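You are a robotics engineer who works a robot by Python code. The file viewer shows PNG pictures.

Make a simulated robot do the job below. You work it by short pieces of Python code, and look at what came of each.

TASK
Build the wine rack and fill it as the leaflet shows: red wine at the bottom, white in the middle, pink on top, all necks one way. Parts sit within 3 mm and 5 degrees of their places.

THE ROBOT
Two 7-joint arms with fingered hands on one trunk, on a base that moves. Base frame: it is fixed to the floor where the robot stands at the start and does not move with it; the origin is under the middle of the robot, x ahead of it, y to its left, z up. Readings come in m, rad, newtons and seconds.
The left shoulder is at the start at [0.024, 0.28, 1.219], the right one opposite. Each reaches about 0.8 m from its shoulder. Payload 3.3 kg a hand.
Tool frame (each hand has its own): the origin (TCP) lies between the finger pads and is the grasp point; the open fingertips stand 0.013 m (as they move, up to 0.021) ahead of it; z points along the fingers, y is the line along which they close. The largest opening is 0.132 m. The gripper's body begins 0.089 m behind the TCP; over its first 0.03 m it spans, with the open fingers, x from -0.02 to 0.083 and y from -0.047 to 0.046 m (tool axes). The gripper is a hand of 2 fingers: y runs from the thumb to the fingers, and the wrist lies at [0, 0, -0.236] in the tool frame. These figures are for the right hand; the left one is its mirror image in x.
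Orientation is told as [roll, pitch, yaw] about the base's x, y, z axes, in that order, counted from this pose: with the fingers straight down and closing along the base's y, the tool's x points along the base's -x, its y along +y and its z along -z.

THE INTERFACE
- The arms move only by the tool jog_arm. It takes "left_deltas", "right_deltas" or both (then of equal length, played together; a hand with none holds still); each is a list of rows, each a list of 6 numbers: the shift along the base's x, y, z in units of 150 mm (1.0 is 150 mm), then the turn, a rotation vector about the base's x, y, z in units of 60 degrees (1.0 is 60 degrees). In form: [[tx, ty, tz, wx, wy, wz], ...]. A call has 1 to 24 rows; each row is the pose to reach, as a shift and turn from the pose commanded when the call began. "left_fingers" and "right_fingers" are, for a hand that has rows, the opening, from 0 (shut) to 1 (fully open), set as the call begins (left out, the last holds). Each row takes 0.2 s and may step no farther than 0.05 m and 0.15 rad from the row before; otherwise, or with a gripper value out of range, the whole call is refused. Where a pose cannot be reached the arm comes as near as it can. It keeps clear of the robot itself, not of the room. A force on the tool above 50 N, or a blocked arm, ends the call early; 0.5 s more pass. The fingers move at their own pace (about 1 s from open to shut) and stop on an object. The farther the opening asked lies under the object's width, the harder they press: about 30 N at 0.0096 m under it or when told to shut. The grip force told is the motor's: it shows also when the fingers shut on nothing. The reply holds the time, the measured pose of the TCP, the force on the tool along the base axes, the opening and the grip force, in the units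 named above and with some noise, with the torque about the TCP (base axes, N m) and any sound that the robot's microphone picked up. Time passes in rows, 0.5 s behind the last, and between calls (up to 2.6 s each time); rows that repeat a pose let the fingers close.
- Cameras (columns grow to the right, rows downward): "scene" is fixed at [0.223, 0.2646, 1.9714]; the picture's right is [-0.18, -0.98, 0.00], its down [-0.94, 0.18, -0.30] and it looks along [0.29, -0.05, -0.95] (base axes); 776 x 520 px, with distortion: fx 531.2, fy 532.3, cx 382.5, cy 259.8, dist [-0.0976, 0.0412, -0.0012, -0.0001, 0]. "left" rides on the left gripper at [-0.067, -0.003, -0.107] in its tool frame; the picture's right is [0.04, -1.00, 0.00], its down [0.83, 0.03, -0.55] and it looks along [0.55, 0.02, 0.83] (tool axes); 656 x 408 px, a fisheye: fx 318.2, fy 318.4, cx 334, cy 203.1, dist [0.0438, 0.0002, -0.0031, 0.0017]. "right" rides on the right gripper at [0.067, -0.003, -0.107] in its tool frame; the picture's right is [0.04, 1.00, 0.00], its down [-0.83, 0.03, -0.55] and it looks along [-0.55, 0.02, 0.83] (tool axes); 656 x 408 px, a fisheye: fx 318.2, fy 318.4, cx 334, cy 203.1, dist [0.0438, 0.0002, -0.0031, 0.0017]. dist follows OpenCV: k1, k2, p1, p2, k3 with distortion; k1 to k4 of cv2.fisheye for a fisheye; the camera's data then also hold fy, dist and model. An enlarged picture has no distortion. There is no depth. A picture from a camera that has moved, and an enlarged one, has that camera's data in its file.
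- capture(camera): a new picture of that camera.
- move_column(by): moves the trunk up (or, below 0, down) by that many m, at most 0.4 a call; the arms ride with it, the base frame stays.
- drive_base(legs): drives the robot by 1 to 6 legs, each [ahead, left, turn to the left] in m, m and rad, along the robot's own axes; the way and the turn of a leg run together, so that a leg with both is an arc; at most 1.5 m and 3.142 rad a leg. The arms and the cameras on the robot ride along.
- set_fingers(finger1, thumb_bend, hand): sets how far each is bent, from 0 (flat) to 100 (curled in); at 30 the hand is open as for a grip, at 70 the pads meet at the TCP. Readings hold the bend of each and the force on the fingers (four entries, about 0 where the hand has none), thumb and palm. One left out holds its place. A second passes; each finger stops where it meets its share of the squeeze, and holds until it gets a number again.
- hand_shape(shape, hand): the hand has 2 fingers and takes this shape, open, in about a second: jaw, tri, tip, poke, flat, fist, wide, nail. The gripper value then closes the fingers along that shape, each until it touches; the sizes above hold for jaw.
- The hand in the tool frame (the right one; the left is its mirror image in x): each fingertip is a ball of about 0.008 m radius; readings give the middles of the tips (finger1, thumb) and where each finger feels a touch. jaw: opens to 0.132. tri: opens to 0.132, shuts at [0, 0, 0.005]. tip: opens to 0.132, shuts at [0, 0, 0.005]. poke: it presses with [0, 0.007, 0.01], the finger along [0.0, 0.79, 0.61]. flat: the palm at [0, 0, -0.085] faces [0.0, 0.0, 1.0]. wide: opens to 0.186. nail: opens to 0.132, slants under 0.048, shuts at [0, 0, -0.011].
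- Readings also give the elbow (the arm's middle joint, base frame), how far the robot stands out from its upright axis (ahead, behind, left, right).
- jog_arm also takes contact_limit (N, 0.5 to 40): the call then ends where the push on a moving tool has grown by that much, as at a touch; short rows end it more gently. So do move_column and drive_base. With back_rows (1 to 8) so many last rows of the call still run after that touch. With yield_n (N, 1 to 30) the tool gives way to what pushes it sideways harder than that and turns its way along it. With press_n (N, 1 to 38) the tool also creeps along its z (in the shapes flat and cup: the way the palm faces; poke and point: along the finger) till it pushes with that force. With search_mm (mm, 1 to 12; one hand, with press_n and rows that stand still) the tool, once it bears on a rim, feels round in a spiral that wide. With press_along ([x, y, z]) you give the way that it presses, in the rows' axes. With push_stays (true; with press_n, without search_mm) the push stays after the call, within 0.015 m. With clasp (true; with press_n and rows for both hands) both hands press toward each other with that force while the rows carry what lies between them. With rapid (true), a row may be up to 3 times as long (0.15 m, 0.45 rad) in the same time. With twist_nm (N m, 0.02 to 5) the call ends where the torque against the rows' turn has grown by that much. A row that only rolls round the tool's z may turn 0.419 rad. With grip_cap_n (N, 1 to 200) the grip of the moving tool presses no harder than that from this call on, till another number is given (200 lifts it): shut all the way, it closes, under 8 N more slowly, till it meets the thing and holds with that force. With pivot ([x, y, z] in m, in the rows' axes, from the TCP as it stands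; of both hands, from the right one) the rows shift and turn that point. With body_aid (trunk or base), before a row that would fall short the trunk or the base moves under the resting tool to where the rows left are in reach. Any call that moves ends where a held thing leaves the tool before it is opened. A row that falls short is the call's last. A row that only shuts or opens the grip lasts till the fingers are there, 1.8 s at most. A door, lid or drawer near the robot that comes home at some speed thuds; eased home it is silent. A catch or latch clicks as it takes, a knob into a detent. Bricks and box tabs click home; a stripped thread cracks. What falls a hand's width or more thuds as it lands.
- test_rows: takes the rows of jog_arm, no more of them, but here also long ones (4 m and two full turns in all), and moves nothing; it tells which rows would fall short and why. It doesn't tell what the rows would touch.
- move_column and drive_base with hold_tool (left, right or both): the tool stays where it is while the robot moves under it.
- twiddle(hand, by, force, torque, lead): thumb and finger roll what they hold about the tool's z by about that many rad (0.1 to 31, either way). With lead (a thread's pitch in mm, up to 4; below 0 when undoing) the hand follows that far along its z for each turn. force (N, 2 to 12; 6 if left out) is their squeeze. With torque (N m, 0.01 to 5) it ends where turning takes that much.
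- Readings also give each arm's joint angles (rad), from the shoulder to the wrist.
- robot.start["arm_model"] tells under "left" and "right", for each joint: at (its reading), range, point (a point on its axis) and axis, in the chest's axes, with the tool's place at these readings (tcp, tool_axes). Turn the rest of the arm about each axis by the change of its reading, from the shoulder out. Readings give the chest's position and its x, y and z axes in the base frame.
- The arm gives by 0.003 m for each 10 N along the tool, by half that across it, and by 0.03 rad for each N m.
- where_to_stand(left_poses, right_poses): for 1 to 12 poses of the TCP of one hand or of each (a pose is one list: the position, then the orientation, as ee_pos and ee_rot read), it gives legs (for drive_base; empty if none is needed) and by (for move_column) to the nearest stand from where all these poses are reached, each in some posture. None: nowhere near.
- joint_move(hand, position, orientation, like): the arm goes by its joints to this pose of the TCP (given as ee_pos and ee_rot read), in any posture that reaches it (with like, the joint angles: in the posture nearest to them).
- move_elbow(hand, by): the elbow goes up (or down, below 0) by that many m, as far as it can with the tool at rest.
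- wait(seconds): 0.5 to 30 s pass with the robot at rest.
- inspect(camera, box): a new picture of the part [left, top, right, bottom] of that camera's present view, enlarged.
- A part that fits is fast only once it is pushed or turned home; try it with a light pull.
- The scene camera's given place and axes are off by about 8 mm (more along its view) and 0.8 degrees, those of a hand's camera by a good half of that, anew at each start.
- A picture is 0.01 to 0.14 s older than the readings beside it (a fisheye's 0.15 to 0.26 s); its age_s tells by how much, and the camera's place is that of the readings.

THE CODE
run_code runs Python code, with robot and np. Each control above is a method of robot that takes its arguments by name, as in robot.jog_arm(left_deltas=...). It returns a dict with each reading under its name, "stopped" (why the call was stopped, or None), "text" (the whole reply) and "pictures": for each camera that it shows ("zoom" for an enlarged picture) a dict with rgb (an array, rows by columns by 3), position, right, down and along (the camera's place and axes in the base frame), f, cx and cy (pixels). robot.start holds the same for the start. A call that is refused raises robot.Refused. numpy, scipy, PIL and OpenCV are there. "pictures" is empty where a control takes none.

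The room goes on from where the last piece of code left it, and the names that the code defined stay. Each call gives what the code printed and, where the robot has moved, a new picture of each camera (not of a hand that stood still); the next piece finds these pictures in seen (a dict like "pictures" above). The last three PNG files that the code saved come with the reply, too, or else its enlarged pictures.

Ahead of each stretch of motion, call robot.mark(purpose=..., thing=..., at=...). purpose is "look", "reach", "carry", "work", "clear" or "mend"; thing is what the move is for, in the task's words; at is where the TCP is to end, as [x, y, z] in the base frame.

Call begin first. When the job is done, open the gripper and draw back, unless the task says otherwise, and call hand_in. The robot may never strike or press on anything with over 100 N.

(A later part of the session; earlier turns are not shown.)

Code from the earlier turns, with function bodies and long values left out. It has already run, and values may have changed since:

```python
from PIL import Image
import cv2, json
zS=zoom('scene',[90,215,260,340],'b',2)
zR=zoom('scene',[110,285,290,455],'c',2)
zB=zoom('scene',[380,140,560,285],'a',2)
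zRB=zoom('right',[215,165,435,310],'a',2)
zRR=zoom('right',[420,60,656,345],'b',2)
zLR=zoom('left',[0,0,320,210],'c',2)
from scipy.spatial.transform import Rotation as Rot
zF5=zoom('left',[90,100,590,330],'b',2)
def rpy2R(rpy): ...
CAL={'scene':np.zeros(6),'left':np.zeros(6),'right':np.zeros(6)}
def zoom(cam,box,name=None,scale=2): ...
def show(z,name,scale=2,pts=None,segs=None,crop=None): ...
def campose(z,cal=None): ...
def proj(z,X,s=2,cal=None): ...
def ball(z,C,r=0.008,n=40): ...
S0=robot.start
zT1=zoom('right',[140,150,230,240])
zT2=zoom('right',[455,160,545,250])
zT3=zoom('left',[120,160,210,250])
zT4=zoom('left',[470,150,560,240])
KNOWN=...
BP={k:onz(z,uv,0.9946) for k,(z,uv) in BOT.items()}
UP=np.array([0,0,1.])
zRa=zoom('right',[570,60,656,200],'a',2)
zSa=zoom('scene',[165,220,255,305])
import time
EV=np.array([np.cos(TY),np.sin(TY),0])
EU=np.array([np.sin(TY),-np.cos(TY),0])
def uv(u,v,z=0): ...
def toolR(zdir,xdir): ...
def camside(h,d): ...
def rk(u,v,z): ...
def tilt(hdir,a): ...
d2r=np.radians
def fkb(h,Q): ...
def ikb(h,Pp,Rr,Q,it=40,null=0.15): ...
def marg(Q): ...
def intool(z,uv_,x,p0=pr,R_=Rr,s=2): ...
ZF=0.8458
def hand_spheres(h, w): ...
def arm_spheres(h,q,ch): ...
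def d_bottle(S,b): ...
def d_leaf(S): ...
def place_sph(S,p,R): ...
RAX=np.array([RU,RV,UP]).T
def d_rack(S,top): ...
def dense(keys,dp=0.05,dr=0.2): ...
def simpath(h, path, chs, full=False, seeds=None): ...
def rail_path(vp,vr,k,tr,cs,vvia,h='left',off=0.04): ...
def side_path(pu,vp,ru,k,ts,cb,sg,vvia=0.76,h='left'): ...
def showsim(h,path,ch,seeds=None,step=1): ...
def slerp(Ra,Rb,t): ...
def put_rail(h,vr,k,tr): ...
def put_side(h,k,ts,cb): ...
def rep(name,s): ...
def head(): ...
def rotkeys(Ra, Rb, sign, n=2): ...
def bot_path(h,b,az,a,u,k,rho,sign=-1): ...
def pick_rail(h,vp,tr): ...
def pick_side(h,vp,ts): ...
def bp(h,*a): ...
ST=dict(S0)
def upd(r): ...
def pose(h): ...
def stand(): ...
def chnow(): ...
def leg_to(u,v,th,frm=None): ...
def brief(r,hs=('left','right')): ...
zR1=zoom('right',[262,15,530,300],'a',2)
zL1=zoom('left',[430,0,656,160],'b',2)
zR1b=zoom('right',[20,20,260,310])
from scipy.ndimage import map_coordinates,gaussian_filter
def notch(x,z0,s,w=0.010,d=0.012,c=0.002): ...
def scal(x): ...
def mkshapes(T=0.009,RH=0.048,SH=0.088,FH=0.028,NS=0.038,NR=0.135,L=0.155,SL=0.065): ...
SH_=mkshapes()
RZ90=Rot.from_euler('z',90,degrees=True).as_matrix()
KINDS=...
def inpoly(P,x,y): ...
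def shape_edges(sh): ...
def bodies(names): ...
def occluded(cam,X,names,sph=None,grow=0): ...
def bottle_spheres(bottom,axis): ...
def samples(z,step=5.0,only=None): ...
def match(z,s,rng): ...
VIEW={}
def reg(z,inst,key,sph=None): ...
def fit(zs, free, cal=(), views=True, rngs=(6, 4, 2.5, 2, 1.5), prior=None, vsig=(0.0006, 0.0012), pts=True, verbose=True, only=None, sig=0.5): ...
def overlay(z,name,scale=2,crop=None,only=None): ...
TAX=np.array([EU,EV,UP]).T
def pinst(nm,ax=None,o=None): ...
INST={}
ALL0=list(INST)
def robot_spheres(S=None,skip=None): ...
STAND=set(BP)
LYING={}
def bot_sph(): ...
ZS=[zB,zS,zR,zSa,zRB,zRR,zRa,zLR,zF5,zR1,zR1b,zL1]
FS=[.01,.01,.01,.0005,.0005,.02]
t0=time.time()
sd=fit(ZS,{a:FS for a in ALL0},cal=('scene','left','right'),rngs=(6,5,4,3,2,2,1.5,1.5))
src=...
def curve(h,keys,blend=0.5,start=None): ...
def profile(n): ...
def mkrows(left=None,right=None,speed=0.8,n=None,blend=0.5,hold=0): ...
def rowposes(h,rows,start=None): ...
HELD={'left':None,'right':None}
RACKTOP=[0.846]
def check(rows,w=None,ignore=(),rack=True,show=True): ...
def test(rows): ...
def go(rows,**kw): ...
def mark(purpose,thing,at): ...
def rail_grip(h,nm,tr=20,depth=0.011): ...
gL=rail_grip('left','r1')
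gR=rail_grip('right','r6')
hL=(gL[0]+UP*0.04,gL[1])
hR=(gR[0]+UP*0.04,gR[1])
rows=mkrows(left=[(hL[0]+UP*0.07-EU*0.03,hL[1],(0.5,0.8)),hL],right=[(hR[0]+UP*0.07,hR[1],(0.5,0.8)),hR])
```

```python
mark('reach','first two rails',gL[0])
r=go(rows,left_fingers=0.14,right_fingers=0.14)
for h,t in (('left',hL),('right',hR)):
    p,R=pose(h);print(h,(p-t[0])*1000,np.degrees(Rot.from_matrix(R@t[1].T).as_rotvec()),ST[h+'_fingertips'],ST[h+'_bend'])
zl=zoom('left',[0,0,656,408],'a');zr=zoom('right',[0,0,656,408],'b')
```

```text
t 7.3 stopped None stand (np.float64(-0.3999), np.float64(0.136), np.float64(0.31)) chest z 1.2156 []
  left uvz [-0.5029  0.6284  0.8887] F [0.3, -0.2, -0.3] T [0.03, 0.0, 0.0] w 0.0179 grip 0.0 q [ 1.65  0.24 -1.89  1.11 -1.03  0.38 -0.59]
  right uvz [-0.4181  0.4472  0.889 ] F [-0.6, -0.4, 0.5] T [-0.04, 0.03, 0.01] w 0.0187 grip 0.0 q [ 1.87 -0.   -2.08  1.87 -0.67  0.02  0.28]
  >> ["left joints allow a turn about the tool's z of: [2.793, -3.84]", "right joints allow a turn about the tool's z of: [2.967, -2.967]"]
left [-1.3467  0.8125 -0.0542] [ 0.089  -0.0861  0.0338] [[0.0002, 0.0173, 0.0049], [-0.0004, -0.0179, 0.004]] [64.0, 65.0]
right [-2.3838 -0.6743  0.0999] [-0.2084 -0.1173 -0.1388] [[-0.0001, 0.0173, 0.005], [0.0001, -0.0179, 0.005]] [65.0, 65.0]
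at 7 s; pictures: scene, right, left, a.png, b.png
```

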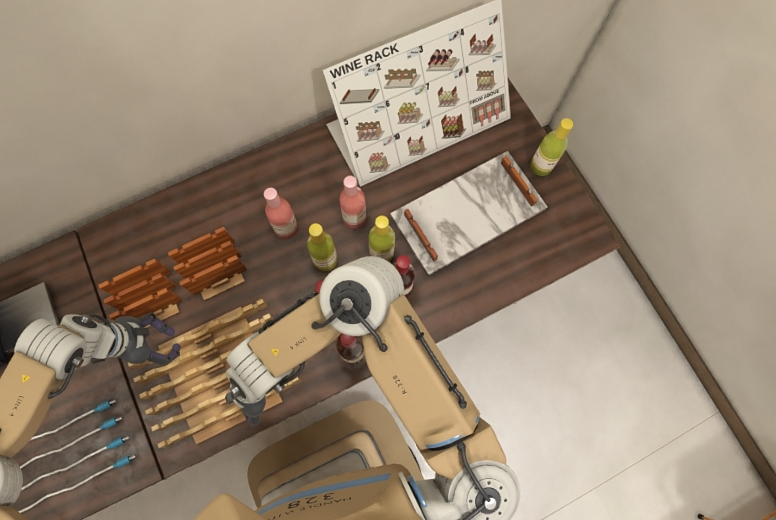

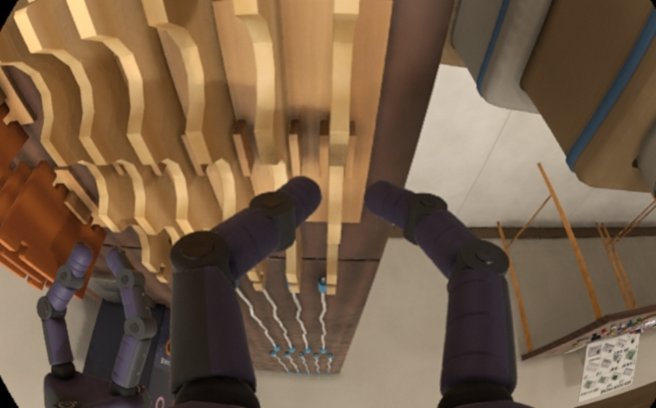

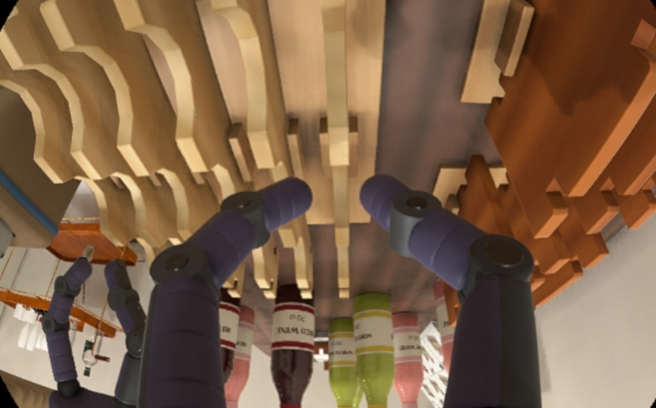

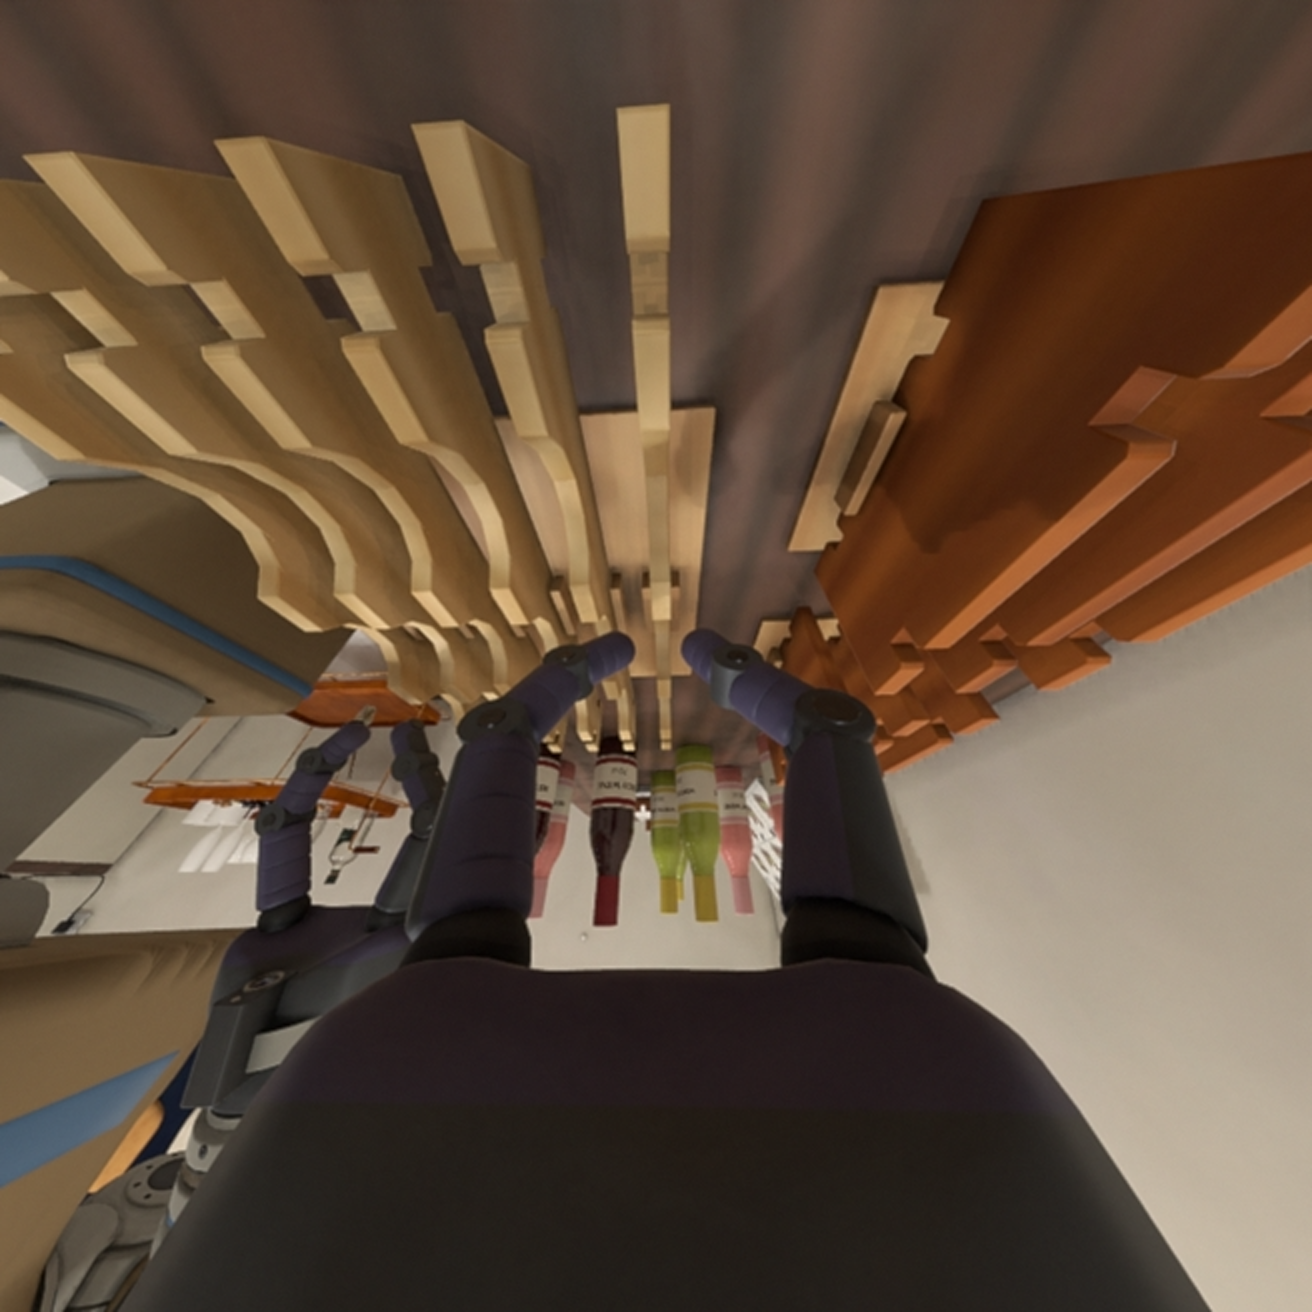

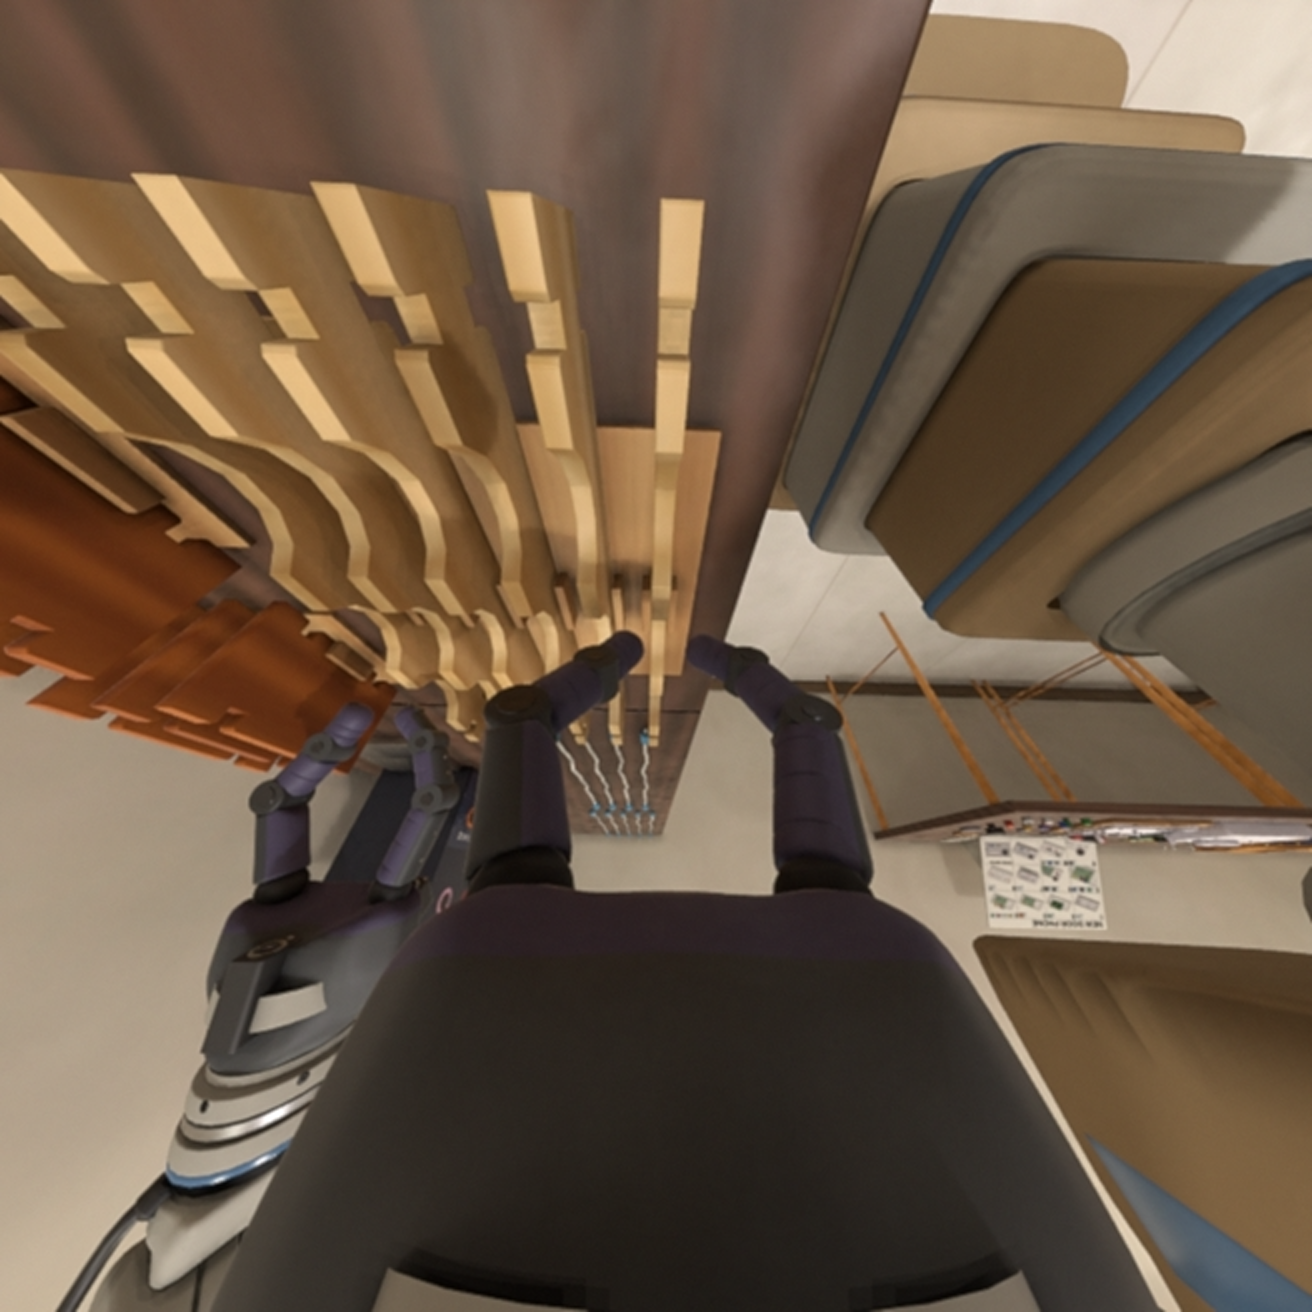

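```python
pl,Rl=pose('left');pr_,Rr_=pose('right')
for nm,z,P_,R_,sx,L in (('L',zl,pl,Rl,-1,((490,719),(567,656),(835,710),(737,656))),('R',zr,pr_,Rr_,1,((513,705),(594,656),(818,716),(745,658)))):
    print(nm,[intool(z,q,sx*x,P_,R_).round(4) for q,x in zip(L,(0.012,0.0105,0.012,0.0105))])
def hand_spheres(h,w):
    sx=-1 if h=='left' else 1;S=[];k=(w-0.018)/0.114
    for sy in (1,-1):
        J=np.array([[0.033,-0.087,0.011],[0.0445+0.0115*k,-0.0435-0.0065*k,0.0105],[0.029+0.039*k,-0.0145-0.004*k,0.0095],[0.0085+w/2,0.005,0.008]])
        for a,b in zip(J[:-1],J[1:]):
            for t in (0,0.25,0.5,0.75,1): c=a+(b-a)*t;S.append([0,sy*c[0],c[1],c[2]])
    S+=[[0,0.022,-0.108,0.026],[0,-0.022,-0.108,0.026],[0,0,-0.108,0.026],[0,0,-0.14,0.046],[0,0,-0.18,0.05],[0,0,-0.236,0.062],[sx*0.073,0,-0.115,0.02],[sx*0.062,0,-0.14,0.014]]
    return np.array(S)
NV=[2]
def handviews(inst,hs=('left','right'),boxes=([0,0,656,408],[190,60,480,350])):
    NV[0]+=1;out=[]
    for h in hs:
        sph=np.vstack([robot_spheres(ST,h),bot_sph()])
        for b in boxes: out.append(reg(zoom(h,b),inst,h[0]+str(NV[0]),sph))
    return out
V2=handviews(ALL0)
zs2=reg(zoom('scene',[110,285,290,455]),ALL0,'s',np.vstack([robot_spheres(),bot_sph()]))
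sd=fit(V2,{},views=True,vsig=(0.003,0.005),rngs=(8,6,4,3,2))
print({k:v.round(4) for k,v in VIEW.items()})
ZS=ZS+V2+[zs2]
sd=fit(ZS,{a:FS for a in ALL0},cal=('scene','left','right'),rngs=(2,1.5,1.5),vsig=(0.001,0.0012))
for a in ('r1','r6','R1','base'): pinst(a)
print(CAL);print({k:v.round(4) for k,v in VIEW.items()})
Image.fromarray(np.hstack([overlay(V2[1],None,1),overlay(V2[3],None,1)])).save('a.png')
```

```text
L [array([-0.012 ,  0.0462, -0.0448]), array([-0.0105,  0.0343, -0.0134]), array([-0.012 , -0.0421, -0.0443]), array([-0.0105, -0.0236, -0.0163])]
R [array([ 0.012 , -0.0431, -0.0493]), array([ 0.0105, -0.0257, -0.0211]), array([ 0.012 ,  0.0423, -0.0501]), array([ 0.0105,  0.0293, -0.0192])]
[('l', 1048, 1061, 0.4), ('l', 620, 642, 0.38), ('r', 935, 948, 0.38), ('r', 563, 588, 0.35)]
{'s': array([0., 0., 0., 0., 0., 0.]), 'r0': array([-0.0007, -0.0014,  0.0003,  0.0015, -0.0005, -0.0003]), 'l0': array([-0.0001, -0.0009,  0.0007, -0.0003, -0.0004, -0.0015]), 'r1': array([ 0.0002,  0.0015, -0.0002, -0.0018,  0.0001,  0.0001]), 'l1': array([-0.0001,  0.001 , -0.0008,  0.0004,  0.0004,  0.0016]), 'l3': array([0.0025, 0.0001, 0.0006, 0.0021, 0.0001, 0.001 ]), 'r3': array([ 0.0018, -0.001 , -0.0016,  0.0001,  0.0025,  0.0001])}
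[('s', 176, 177, 0.15), ('s', 901, 906, 0.21), ('s', 623, 628, 0.18), ('s', 760, 763, 0.17), ('r', 167, 171, 0.14), ('r', 986, 1007, 0.31), ('r', 1120, 1131, 0.22), ('l', 993, 1034, 0.25), ('l', 488, 497, 0.22), ('r', 1557, 1580, 0.25), ('r', 86, 86, 0.43), ('l', 1302, 1322, 0.24), ('l', 1046, 1063, 0.37), ('l', 616, 640, 0.38), ('r', 926, 947, 0.35), ('r', 550, 585, 0.29), ('s', 787, 794, 0.19)]
r1 [-460.2  629.2  855.1] rot deg [-0.03 -0.    0.12]
r6 [-459.9  449.2  855.1] rot deg [-0.01  0.01  0.12]
R1 [-380.3  729.4  893.3] rot deg [0.04 0.01 0.13]
base [204.6 624.8 845.4] rot deg [-0.01 -0.    3.21]
{'scene': array([-0.005 ,  0.0018,  0.0138, -0.0003,  0.0032, -0.0057]), 'left': array([-0.0017, -0.0037,  0.0047,  0.0051, -0.0041, -0.008 ]), 'right': array([-0.0025, -0.0022, -0.0088,  0.0042, -0.0084,  0.0032])}
{'s': array([0., 0., 0., 0., 0., 0.]), 'r0': array([-0.0003, -0.0013,  0.0006,  0.0011, -0.0007, -0.    ]), 'l0': array([ 0.0001, -0.0004,  0.0006,  0.0003,  0.0004, -0.0017]), 'r1': array([ 0.0004,  0.002 ,  0.0002, -0.0025, -0.    ,  0.0003]), 'l1': array([-0.0004,  0.0019, -0.001 ,  0.0003,  0.0008,  0.0015]), 'l3': array([ 0.0014,  0.0004,  0.0002,  0.0013, -0.0002,  0.0005]), 'r3': array([ 0.0008, -0.0004, -0.001 , -0.0005,  0.0011, -0.0001])}
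at 7 s; pictures: a.png
```

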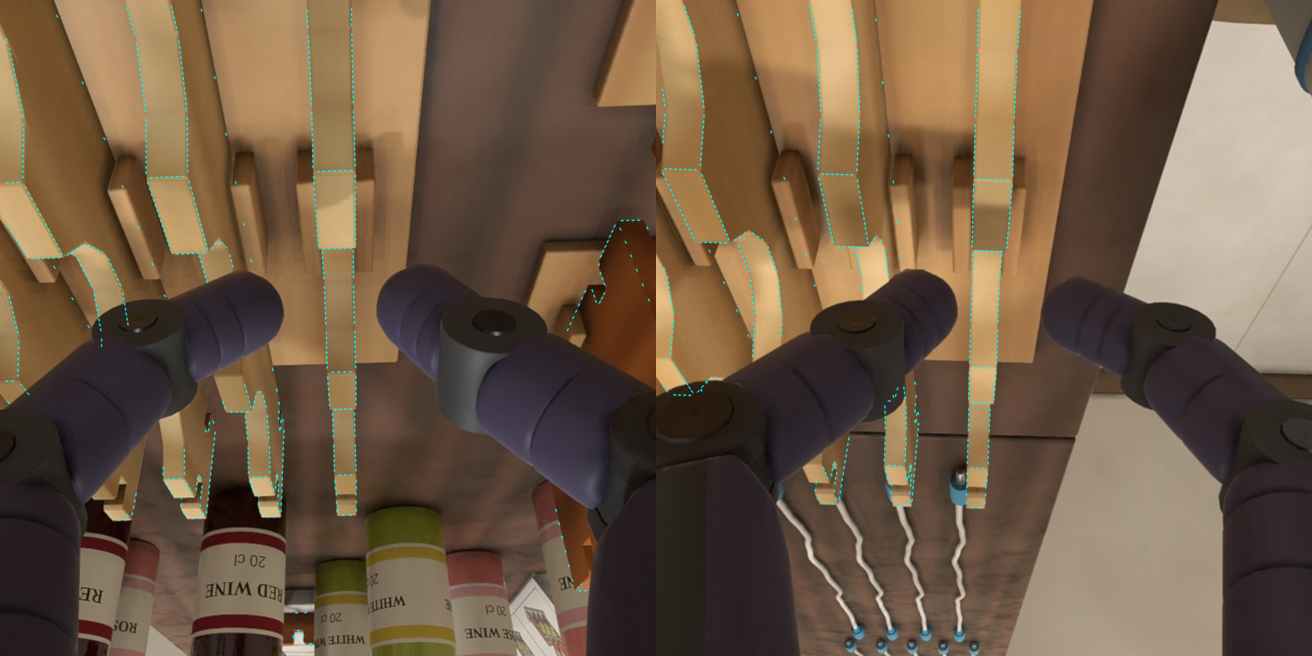

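```python
za=zoom('scene',[115,295,215,385]);zb=zoom('right',[30,225,180,400]);zc=zoom('left',[30,235,180,400])
def ov_hand(z,h,name,scale=2):
    S=place_sph(hand_spheres(h,ST[h+'_width']),*pose(h));sg=[]
    for i in (0,5,10,14,15,20,25,29): sg+=ball(z,S[i,:3],S[i,3],24)
    show(z,name,scale,segs=sg)
ov_hand(za,'left','a');ov_hand(zb,'left','b');ov_hand(zc,'right','c')
```

```text
at 7 s; pictures: a.png, b.png, c.png
```

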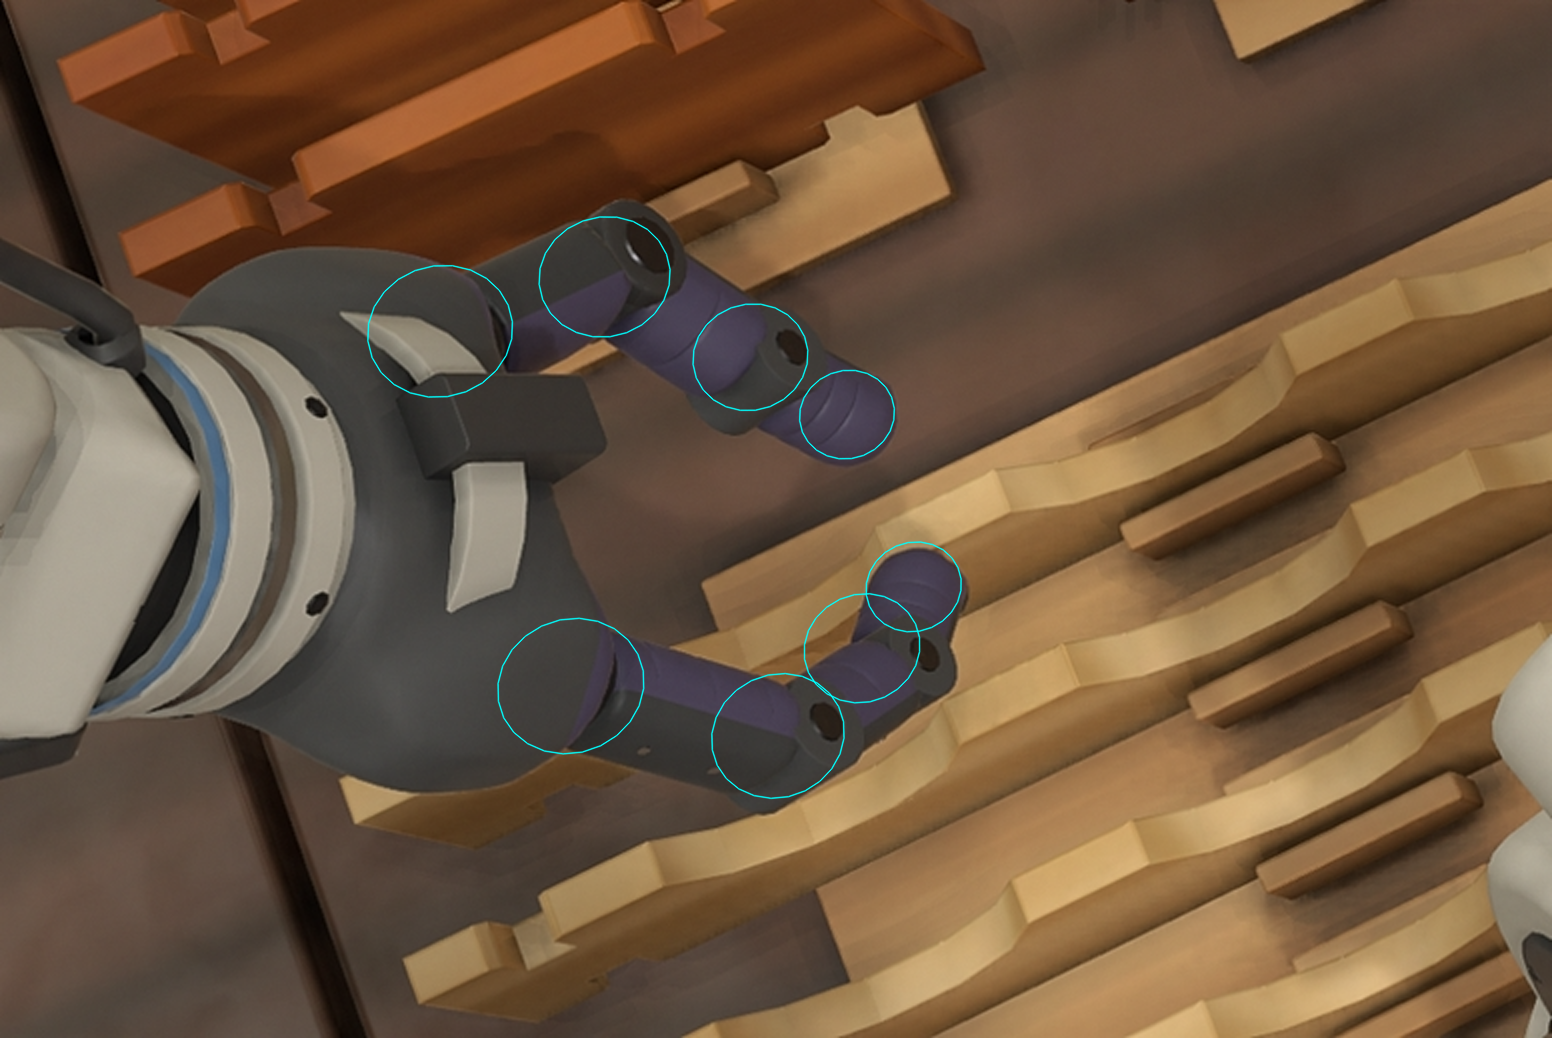

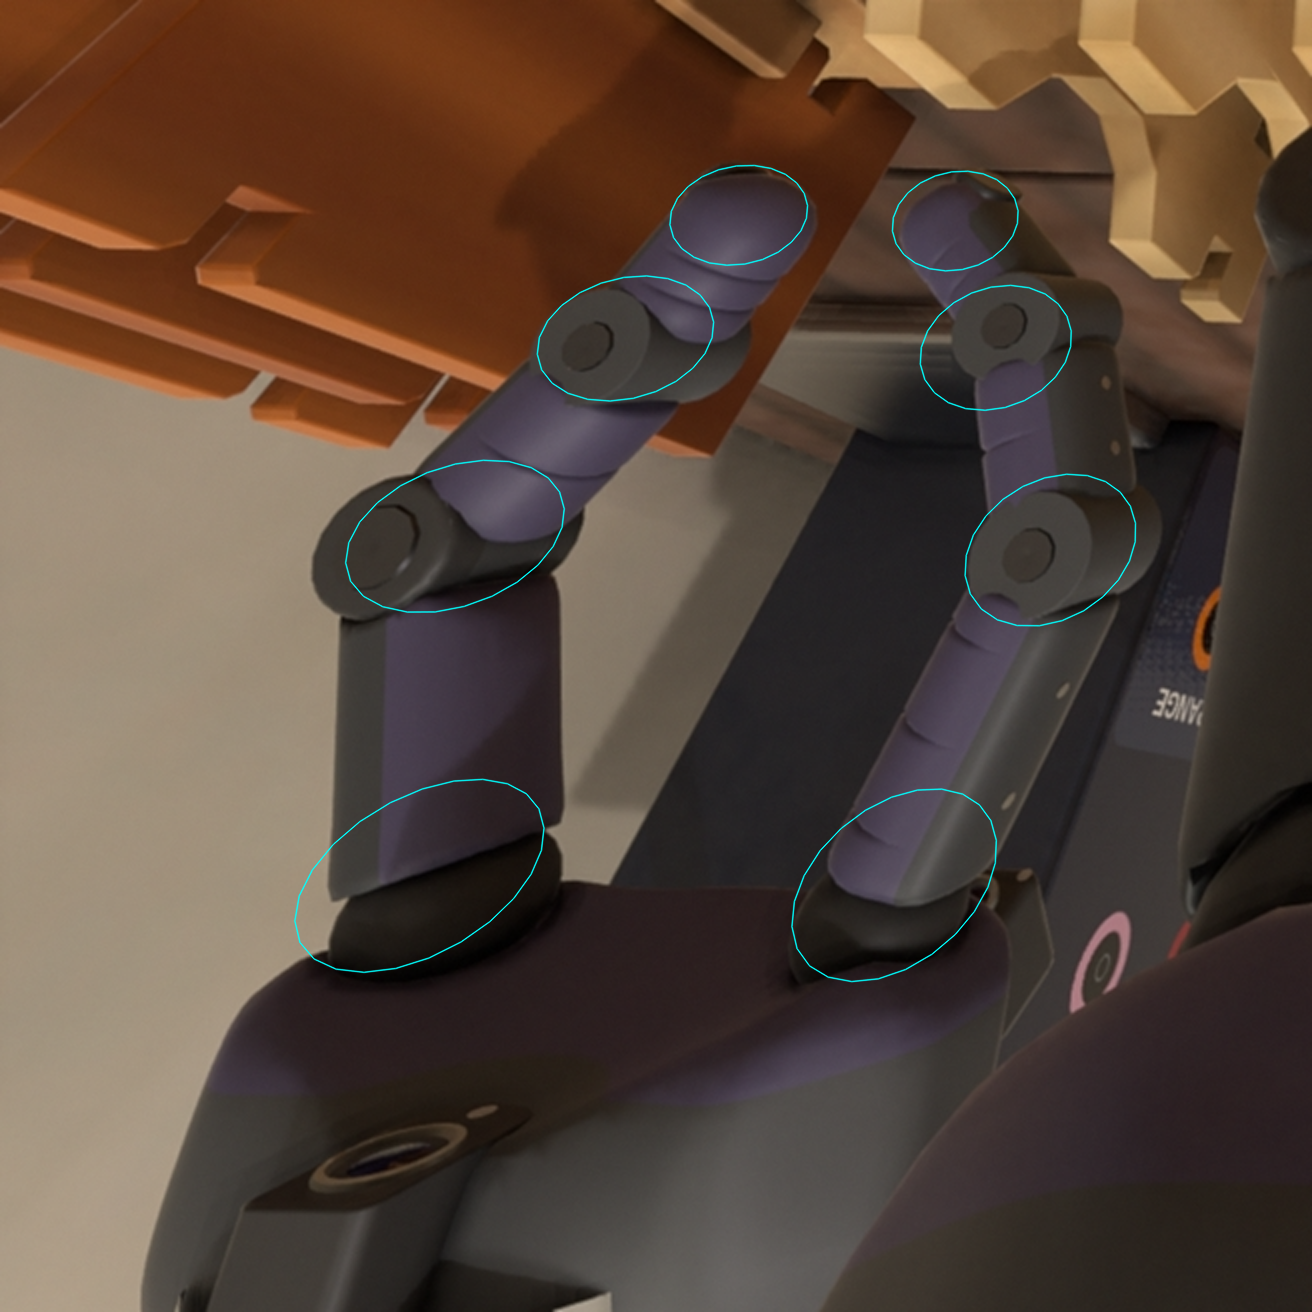

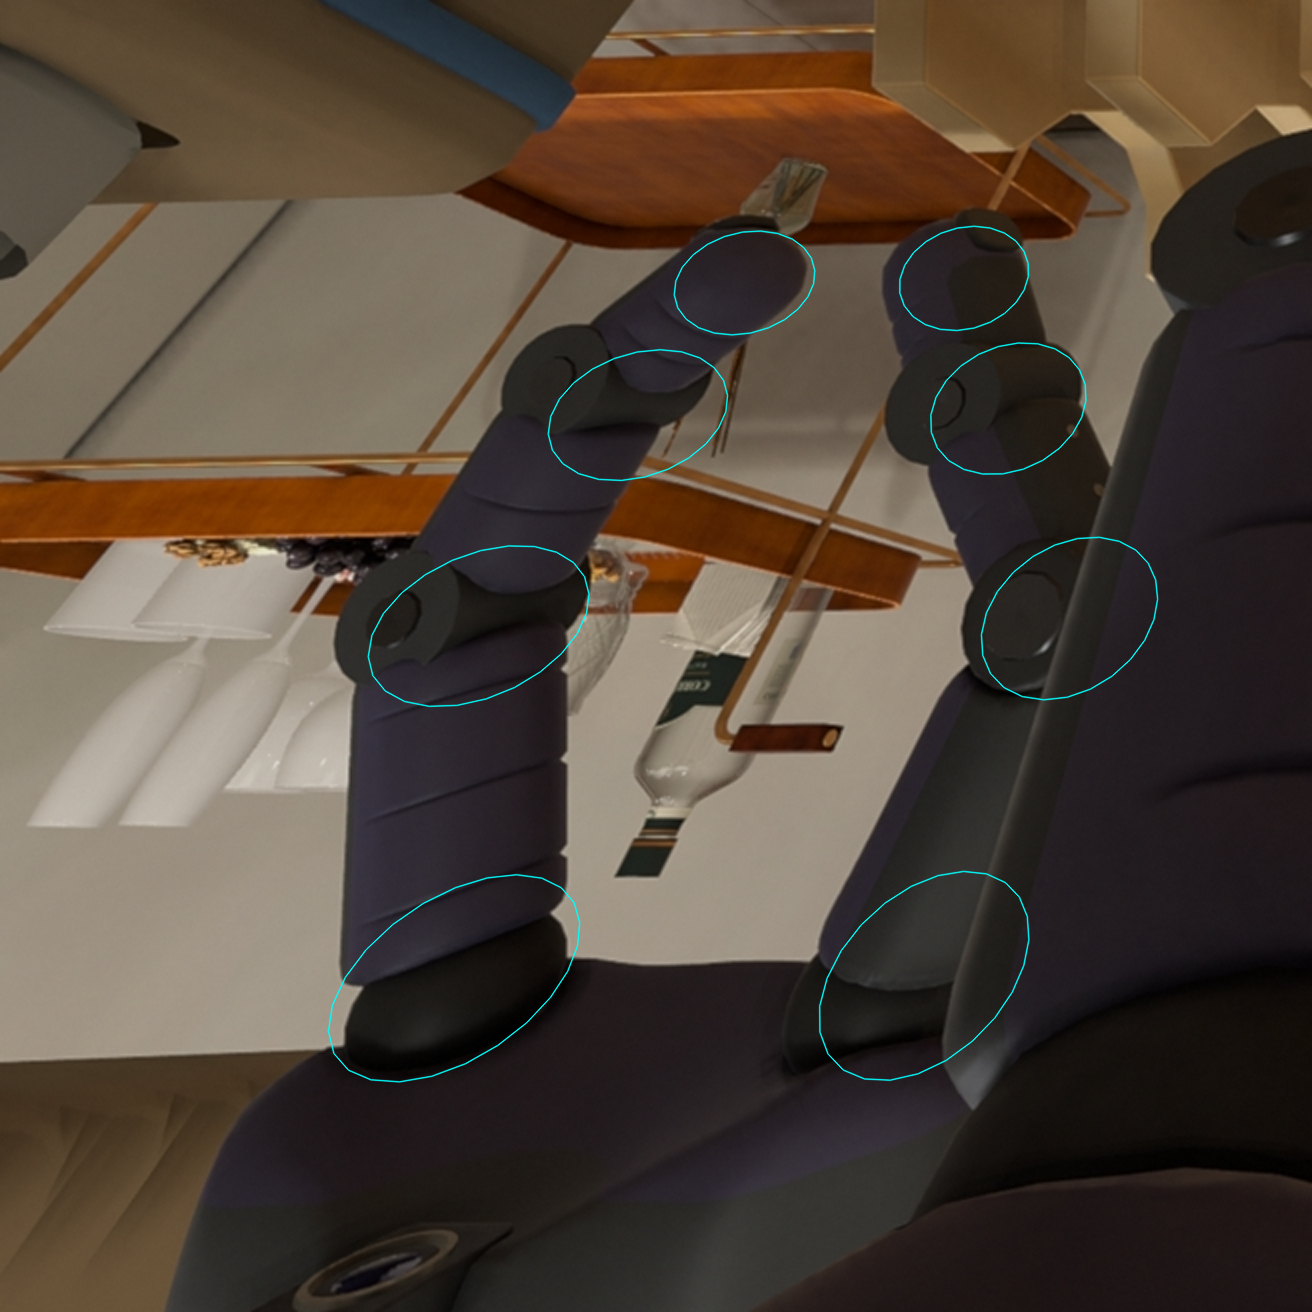

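```python
src=r'''
def hand_spheres(h,w):
    sx=-1 if h=='left' else 1;S=[];k=(w-0.018)/0.114
    for sy in (1,-1):
        if sy>0: J=np.array([[0.032,-0.087,0.010],[0.046+0.010*k,-0.0435-0.0065*k,0.0095],[0.034+0.034*k,-0.0125-0.006*k,0.008],[0.0083+w/2,0.005,0.0076]])
        else: J=np.array([[0.032,-0.087,0.011],[0.045+0.011*k,-0.0445-0.005*k,0.0105],[0.027+0.042*k,-0.016-0.002*k,0.0088],[0.0088+w/2,0.005,0.0083]])
        for a,b in zip(J[:-1],J[1:]):
            for t in (0,0.25,0.5,0.75,1): c=a+(b-a)*t;S.append([0,sy*c[0],c[1],c[2]])
    S+=[[0,0.022,-0.108,0.026],[0,-0.022,-0.108,0.026],[0,0,-0.108,0.026],[0,0,-0.14,0.046],[0,0,-0.18,0.05],[0,0,-0.236,0.062],[sx*0.073,0,-0.115,0.02],[sx*0.062,0,-0.14,0.014]]
    return np.array(S)
CORR={'left':(np.zeros(3),np.eye(3)),'right':(np.zeros(3),np.eye(3))}
def rawpose(h): return np.array(ST[h+'_ee_pos']),rpy2R(ST[h+'_ee_rot'])
def pose(h):
    p,R=rawpose(h);return p+CORR[h][0],CORR[h][1]@R
def setcorr(z,show=True):
    h=z['cam'];p,R=rawpose(h);dv=VIEW[z['key']];Rw=Rot.from_rotvec(dv[3:]).as_matrix();c=np.array(z['position'])
    CORR[h]=(c+dv[:3]+Rw@(p-c)-p,Rw)
    if show: print('corr',h,(TAX.T@CORR[h][0]*1000).round(1),np.degrees(TAX.T@dv[3:]).round(2))
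def err(h,t,ax=None):
    ax=TAX if ax is None else ax;p,R=pose(h);print('err',h,(ax.T@(p-t[0])*1000).round(1),np.degrees(ax.T@Rot.from_matrix(R@t[1].T).as_rotvec()).round(2))
def still(hs,n=1): return {h+'_deltas':[[0.]*6]*n for h in hs}
'''
open('lib3.py','w').write(src);exec(src)
setcorr(V2[0]);setcorr(V2[2])
gL=rail_grip('left','r1',depth=0.007);gL=(gL[0]+EV*0.0005,gL[1]);gR=rail_grip('right','r6',depth=0.011)
rows=mkrows(left=[(gL[0]+UP*0.02,gL[1]),gL],right=[(gR[0]+UP*0.024,gR[1]),gR],n=6)
r=go(rows,left_fingers=0.107,right_fingers=0.112,contact_limit=5)
err('left',gL);err('right',gR)
za=zoom('left',[230,100,440,310]);zb=zoom('right',[230,100,440,310])
Image.fromarray(np.hstack([za['rgb'],zb['rgb']])).save('a.png')
```

```text
corr left [-0.1  1.6  0.1] [0.03 0.07 0.03]
corr right [ 0.7  0.6 -1. ] [-0.07 -0.01 -0.  ]
t 9.9 stopped stopped in row 6 (left hand): the force on the tool changed by as much as was asked; the commanded pose now lies on the row's line, as far along as the tool got stand (np.float64(-0.3999), np.float64(0.136), np.float64(0.31)) chest z 1.2155 []
  left uvz [-0.5035  0.6286  0.856 ] F [0.6, 0.4, 1.2] T [-0.03, 0.05, -0.01] w 0.0135 grip 0.1 q [ 1.58  0.21 -1.91  1.05 -0.98  0.37 -0.62]
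  right uvz [-0.4192  0.4497  0.85  ] F [-0.3, -0.2, 0.2] T [0.06, -0.02, 0.01] w 0.0148 grip 0.1 q [ 1.76 -0.02 -2.14  1.8  -0.64 -0.04  0.21]
  >> ["left joints allow a turn about the tool's z of: [2.793, -4.014]", "right joints allow a turn about the tool's z of: [3.142, -2.618]", "stopped in row 6 (left hand): the force on the tool changed by as much as was asked; the commanded pose now lies on the row's line, as far along as the tool got"]
err left [-1.5 -1.1  3.2] [-0.08 -0.04 -0.15]
err right [-1.   0.3  1.2] [ 0.15  0.16 -0.05]
at 10 s; pictures: scene, right, left, a.png
```

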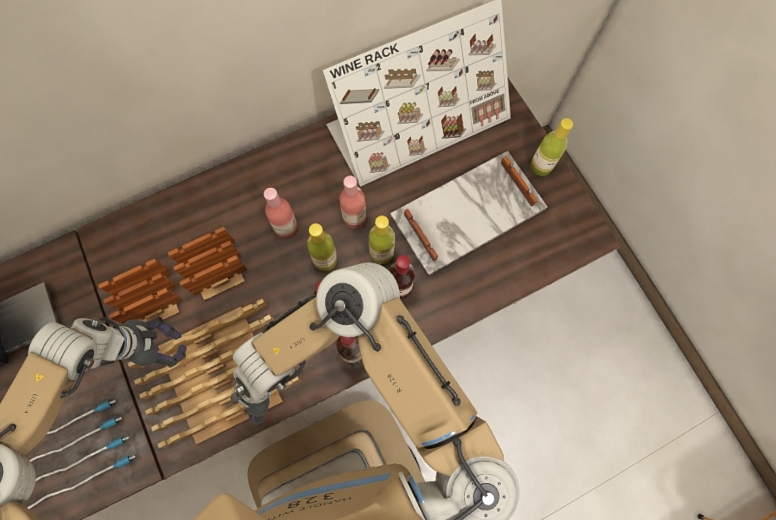

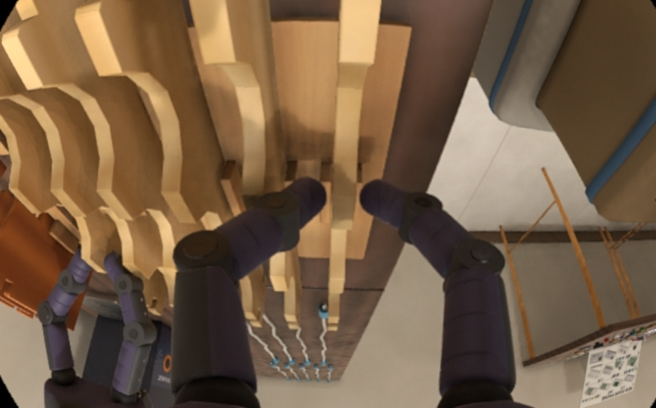

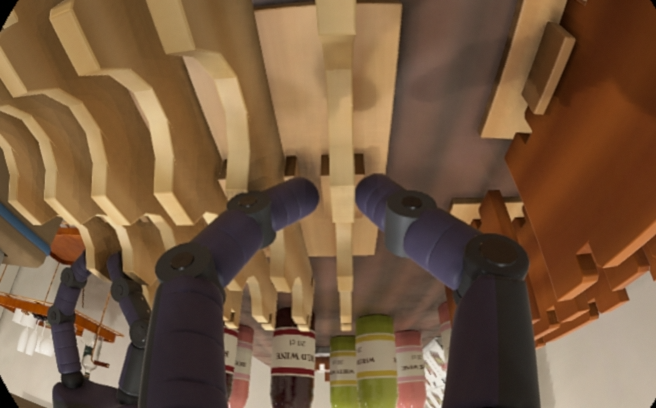

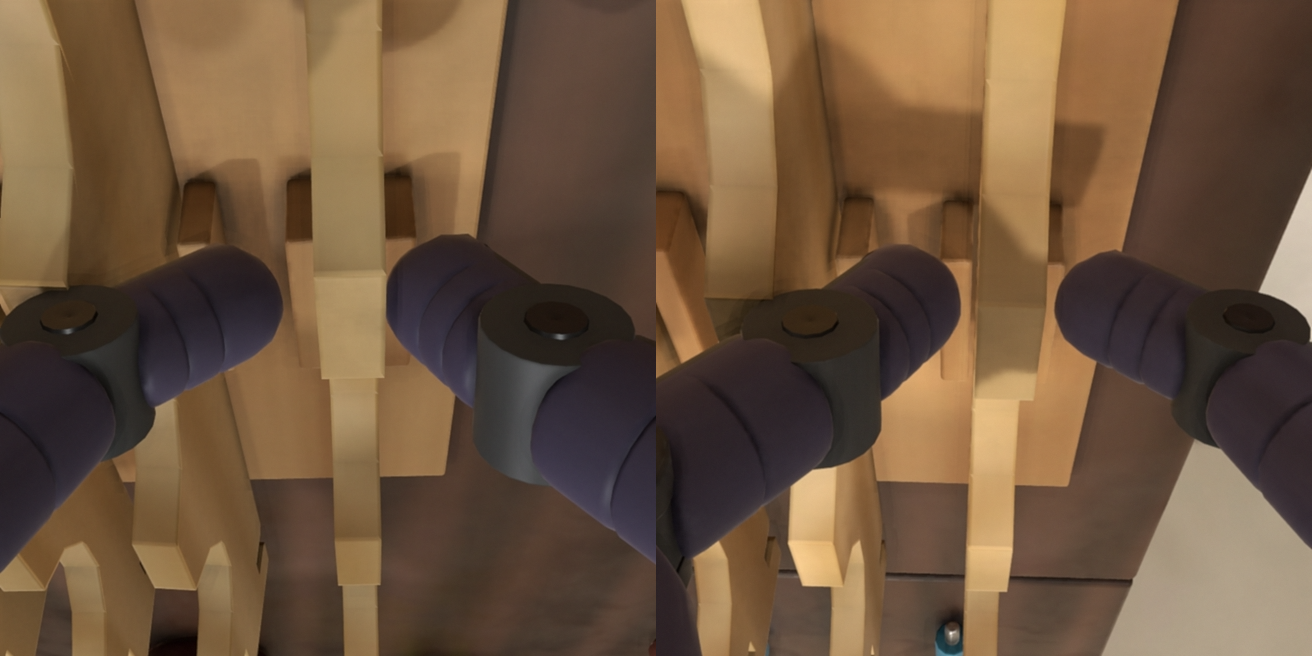

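```python
V3=handviews(ALL0)
for z in V3: VIEW[z['key']][:]=VIEW[z['cam'][0]+'3']
sd=fit(V3,{},views=True,vsig=(0.003,0.005),rngs=(6,4,3,2))
setcorr(V3[0]);setcorr(V3[2]);err('left',gL);err('right',gR)
for h,nm in (('left','r1'),('right','r6')):
    p,R=pose(h);print(h,[(INST[nm][2].T@(p+R@np.array(t)-INST[nm][1])*1000).round(1) for t in ST[h+'_fingertips']],ST[h+'_finger forces'])
```

```text
[('l', 923, 1038, 0.49), ('l', 456, 667, 0.43), ('r', 944, 976, 0.45), ('r', 624, 660, 0.3)]
corr left [-1.2  1.9 -0.3] [-0.14  0.14 -0.01]
corr right [ 2.   0.  -0.8] [ 0.01 -0.05  0.06]
err left [-2.6 -0.8  2.8] [-0.25  0.02 -0.19]
err right [ 0.3 -0.2  1.4] [0.22 0.12 0.01]
left [array([-42.4, -15.6,  -4.5]), array([-42.5,  15.7,  -4.3])] [1.0, 0.0, 0.0, 0.0, 0.1, 0.0]
right [array([ 40.5, -14.9,  -9.8]), array([41.1, 14.8, -8.9])] [0.0, 0.0, 0.0, 0.0, 0.0, 0.0]
at 10 s; pictures: 057_zoom.png, 058_zoom.png, 059_zoom.png
```

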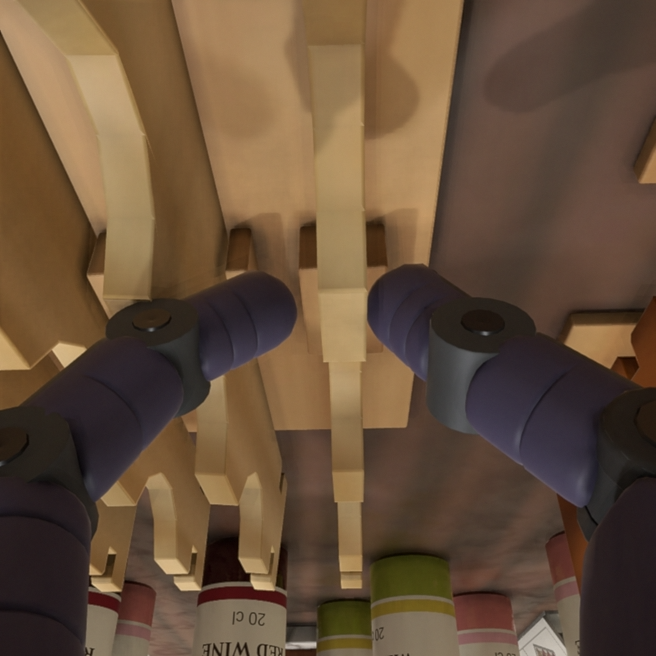

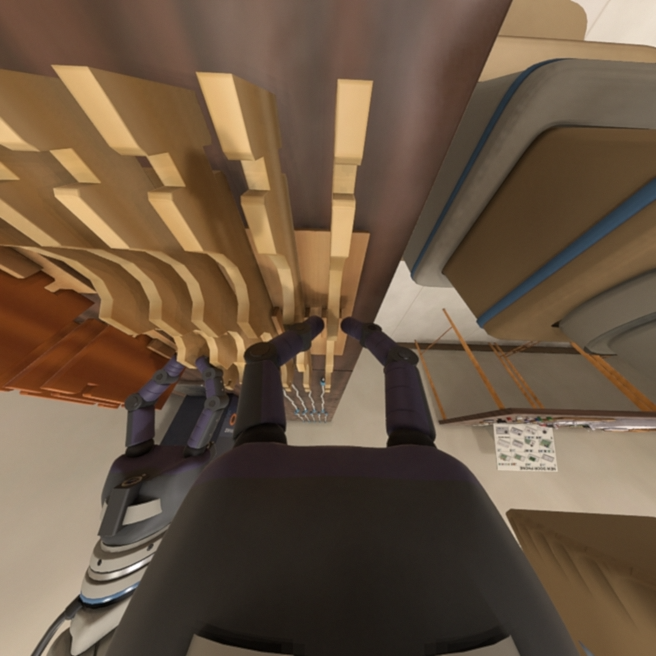

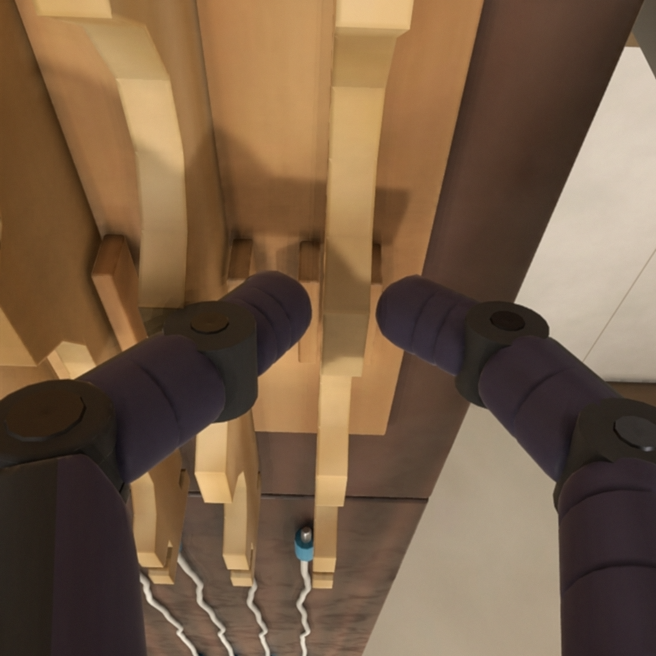

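```python
import copy
INST0=copy.deepcopy(INST)
overlay(V3[1],'a',2)
sd=fit(V3,{a:[.003,.003,.0005,.05,.0005,.02] for a in ('r1','r2')},views=True,vsig=(0.003,0.005),rngs=(6,4,3,2))
pinst('r1');pinst('r2');setcorr(V3[0])
S=place_sph(hand_spheres('left',ST['left_width']),*pose('left'))
show(V3[1],'b',1,segs=ball(V3[1],S[14,:3],S[14,3])+ball(V3[1],S[29,:3],S[29,3]))
```

```text
[('l', 917, 1015, 0.49), ('l', 456, 664, 0.37), ('r', 960, 978, 0.46), ('r', 623, 658, 0.32)]
r1 [-460.5  629.1  855.3] rot deg [-0.04 -0.05  0.12]
r2 [-460.   592.7  855.5] rot deg [0.09 0.39 0.05]
corr left [-1.3  1.8 -0.3] [-0.12  0.12  0.01]
at 10 s; pictures: a.png, b.png
```

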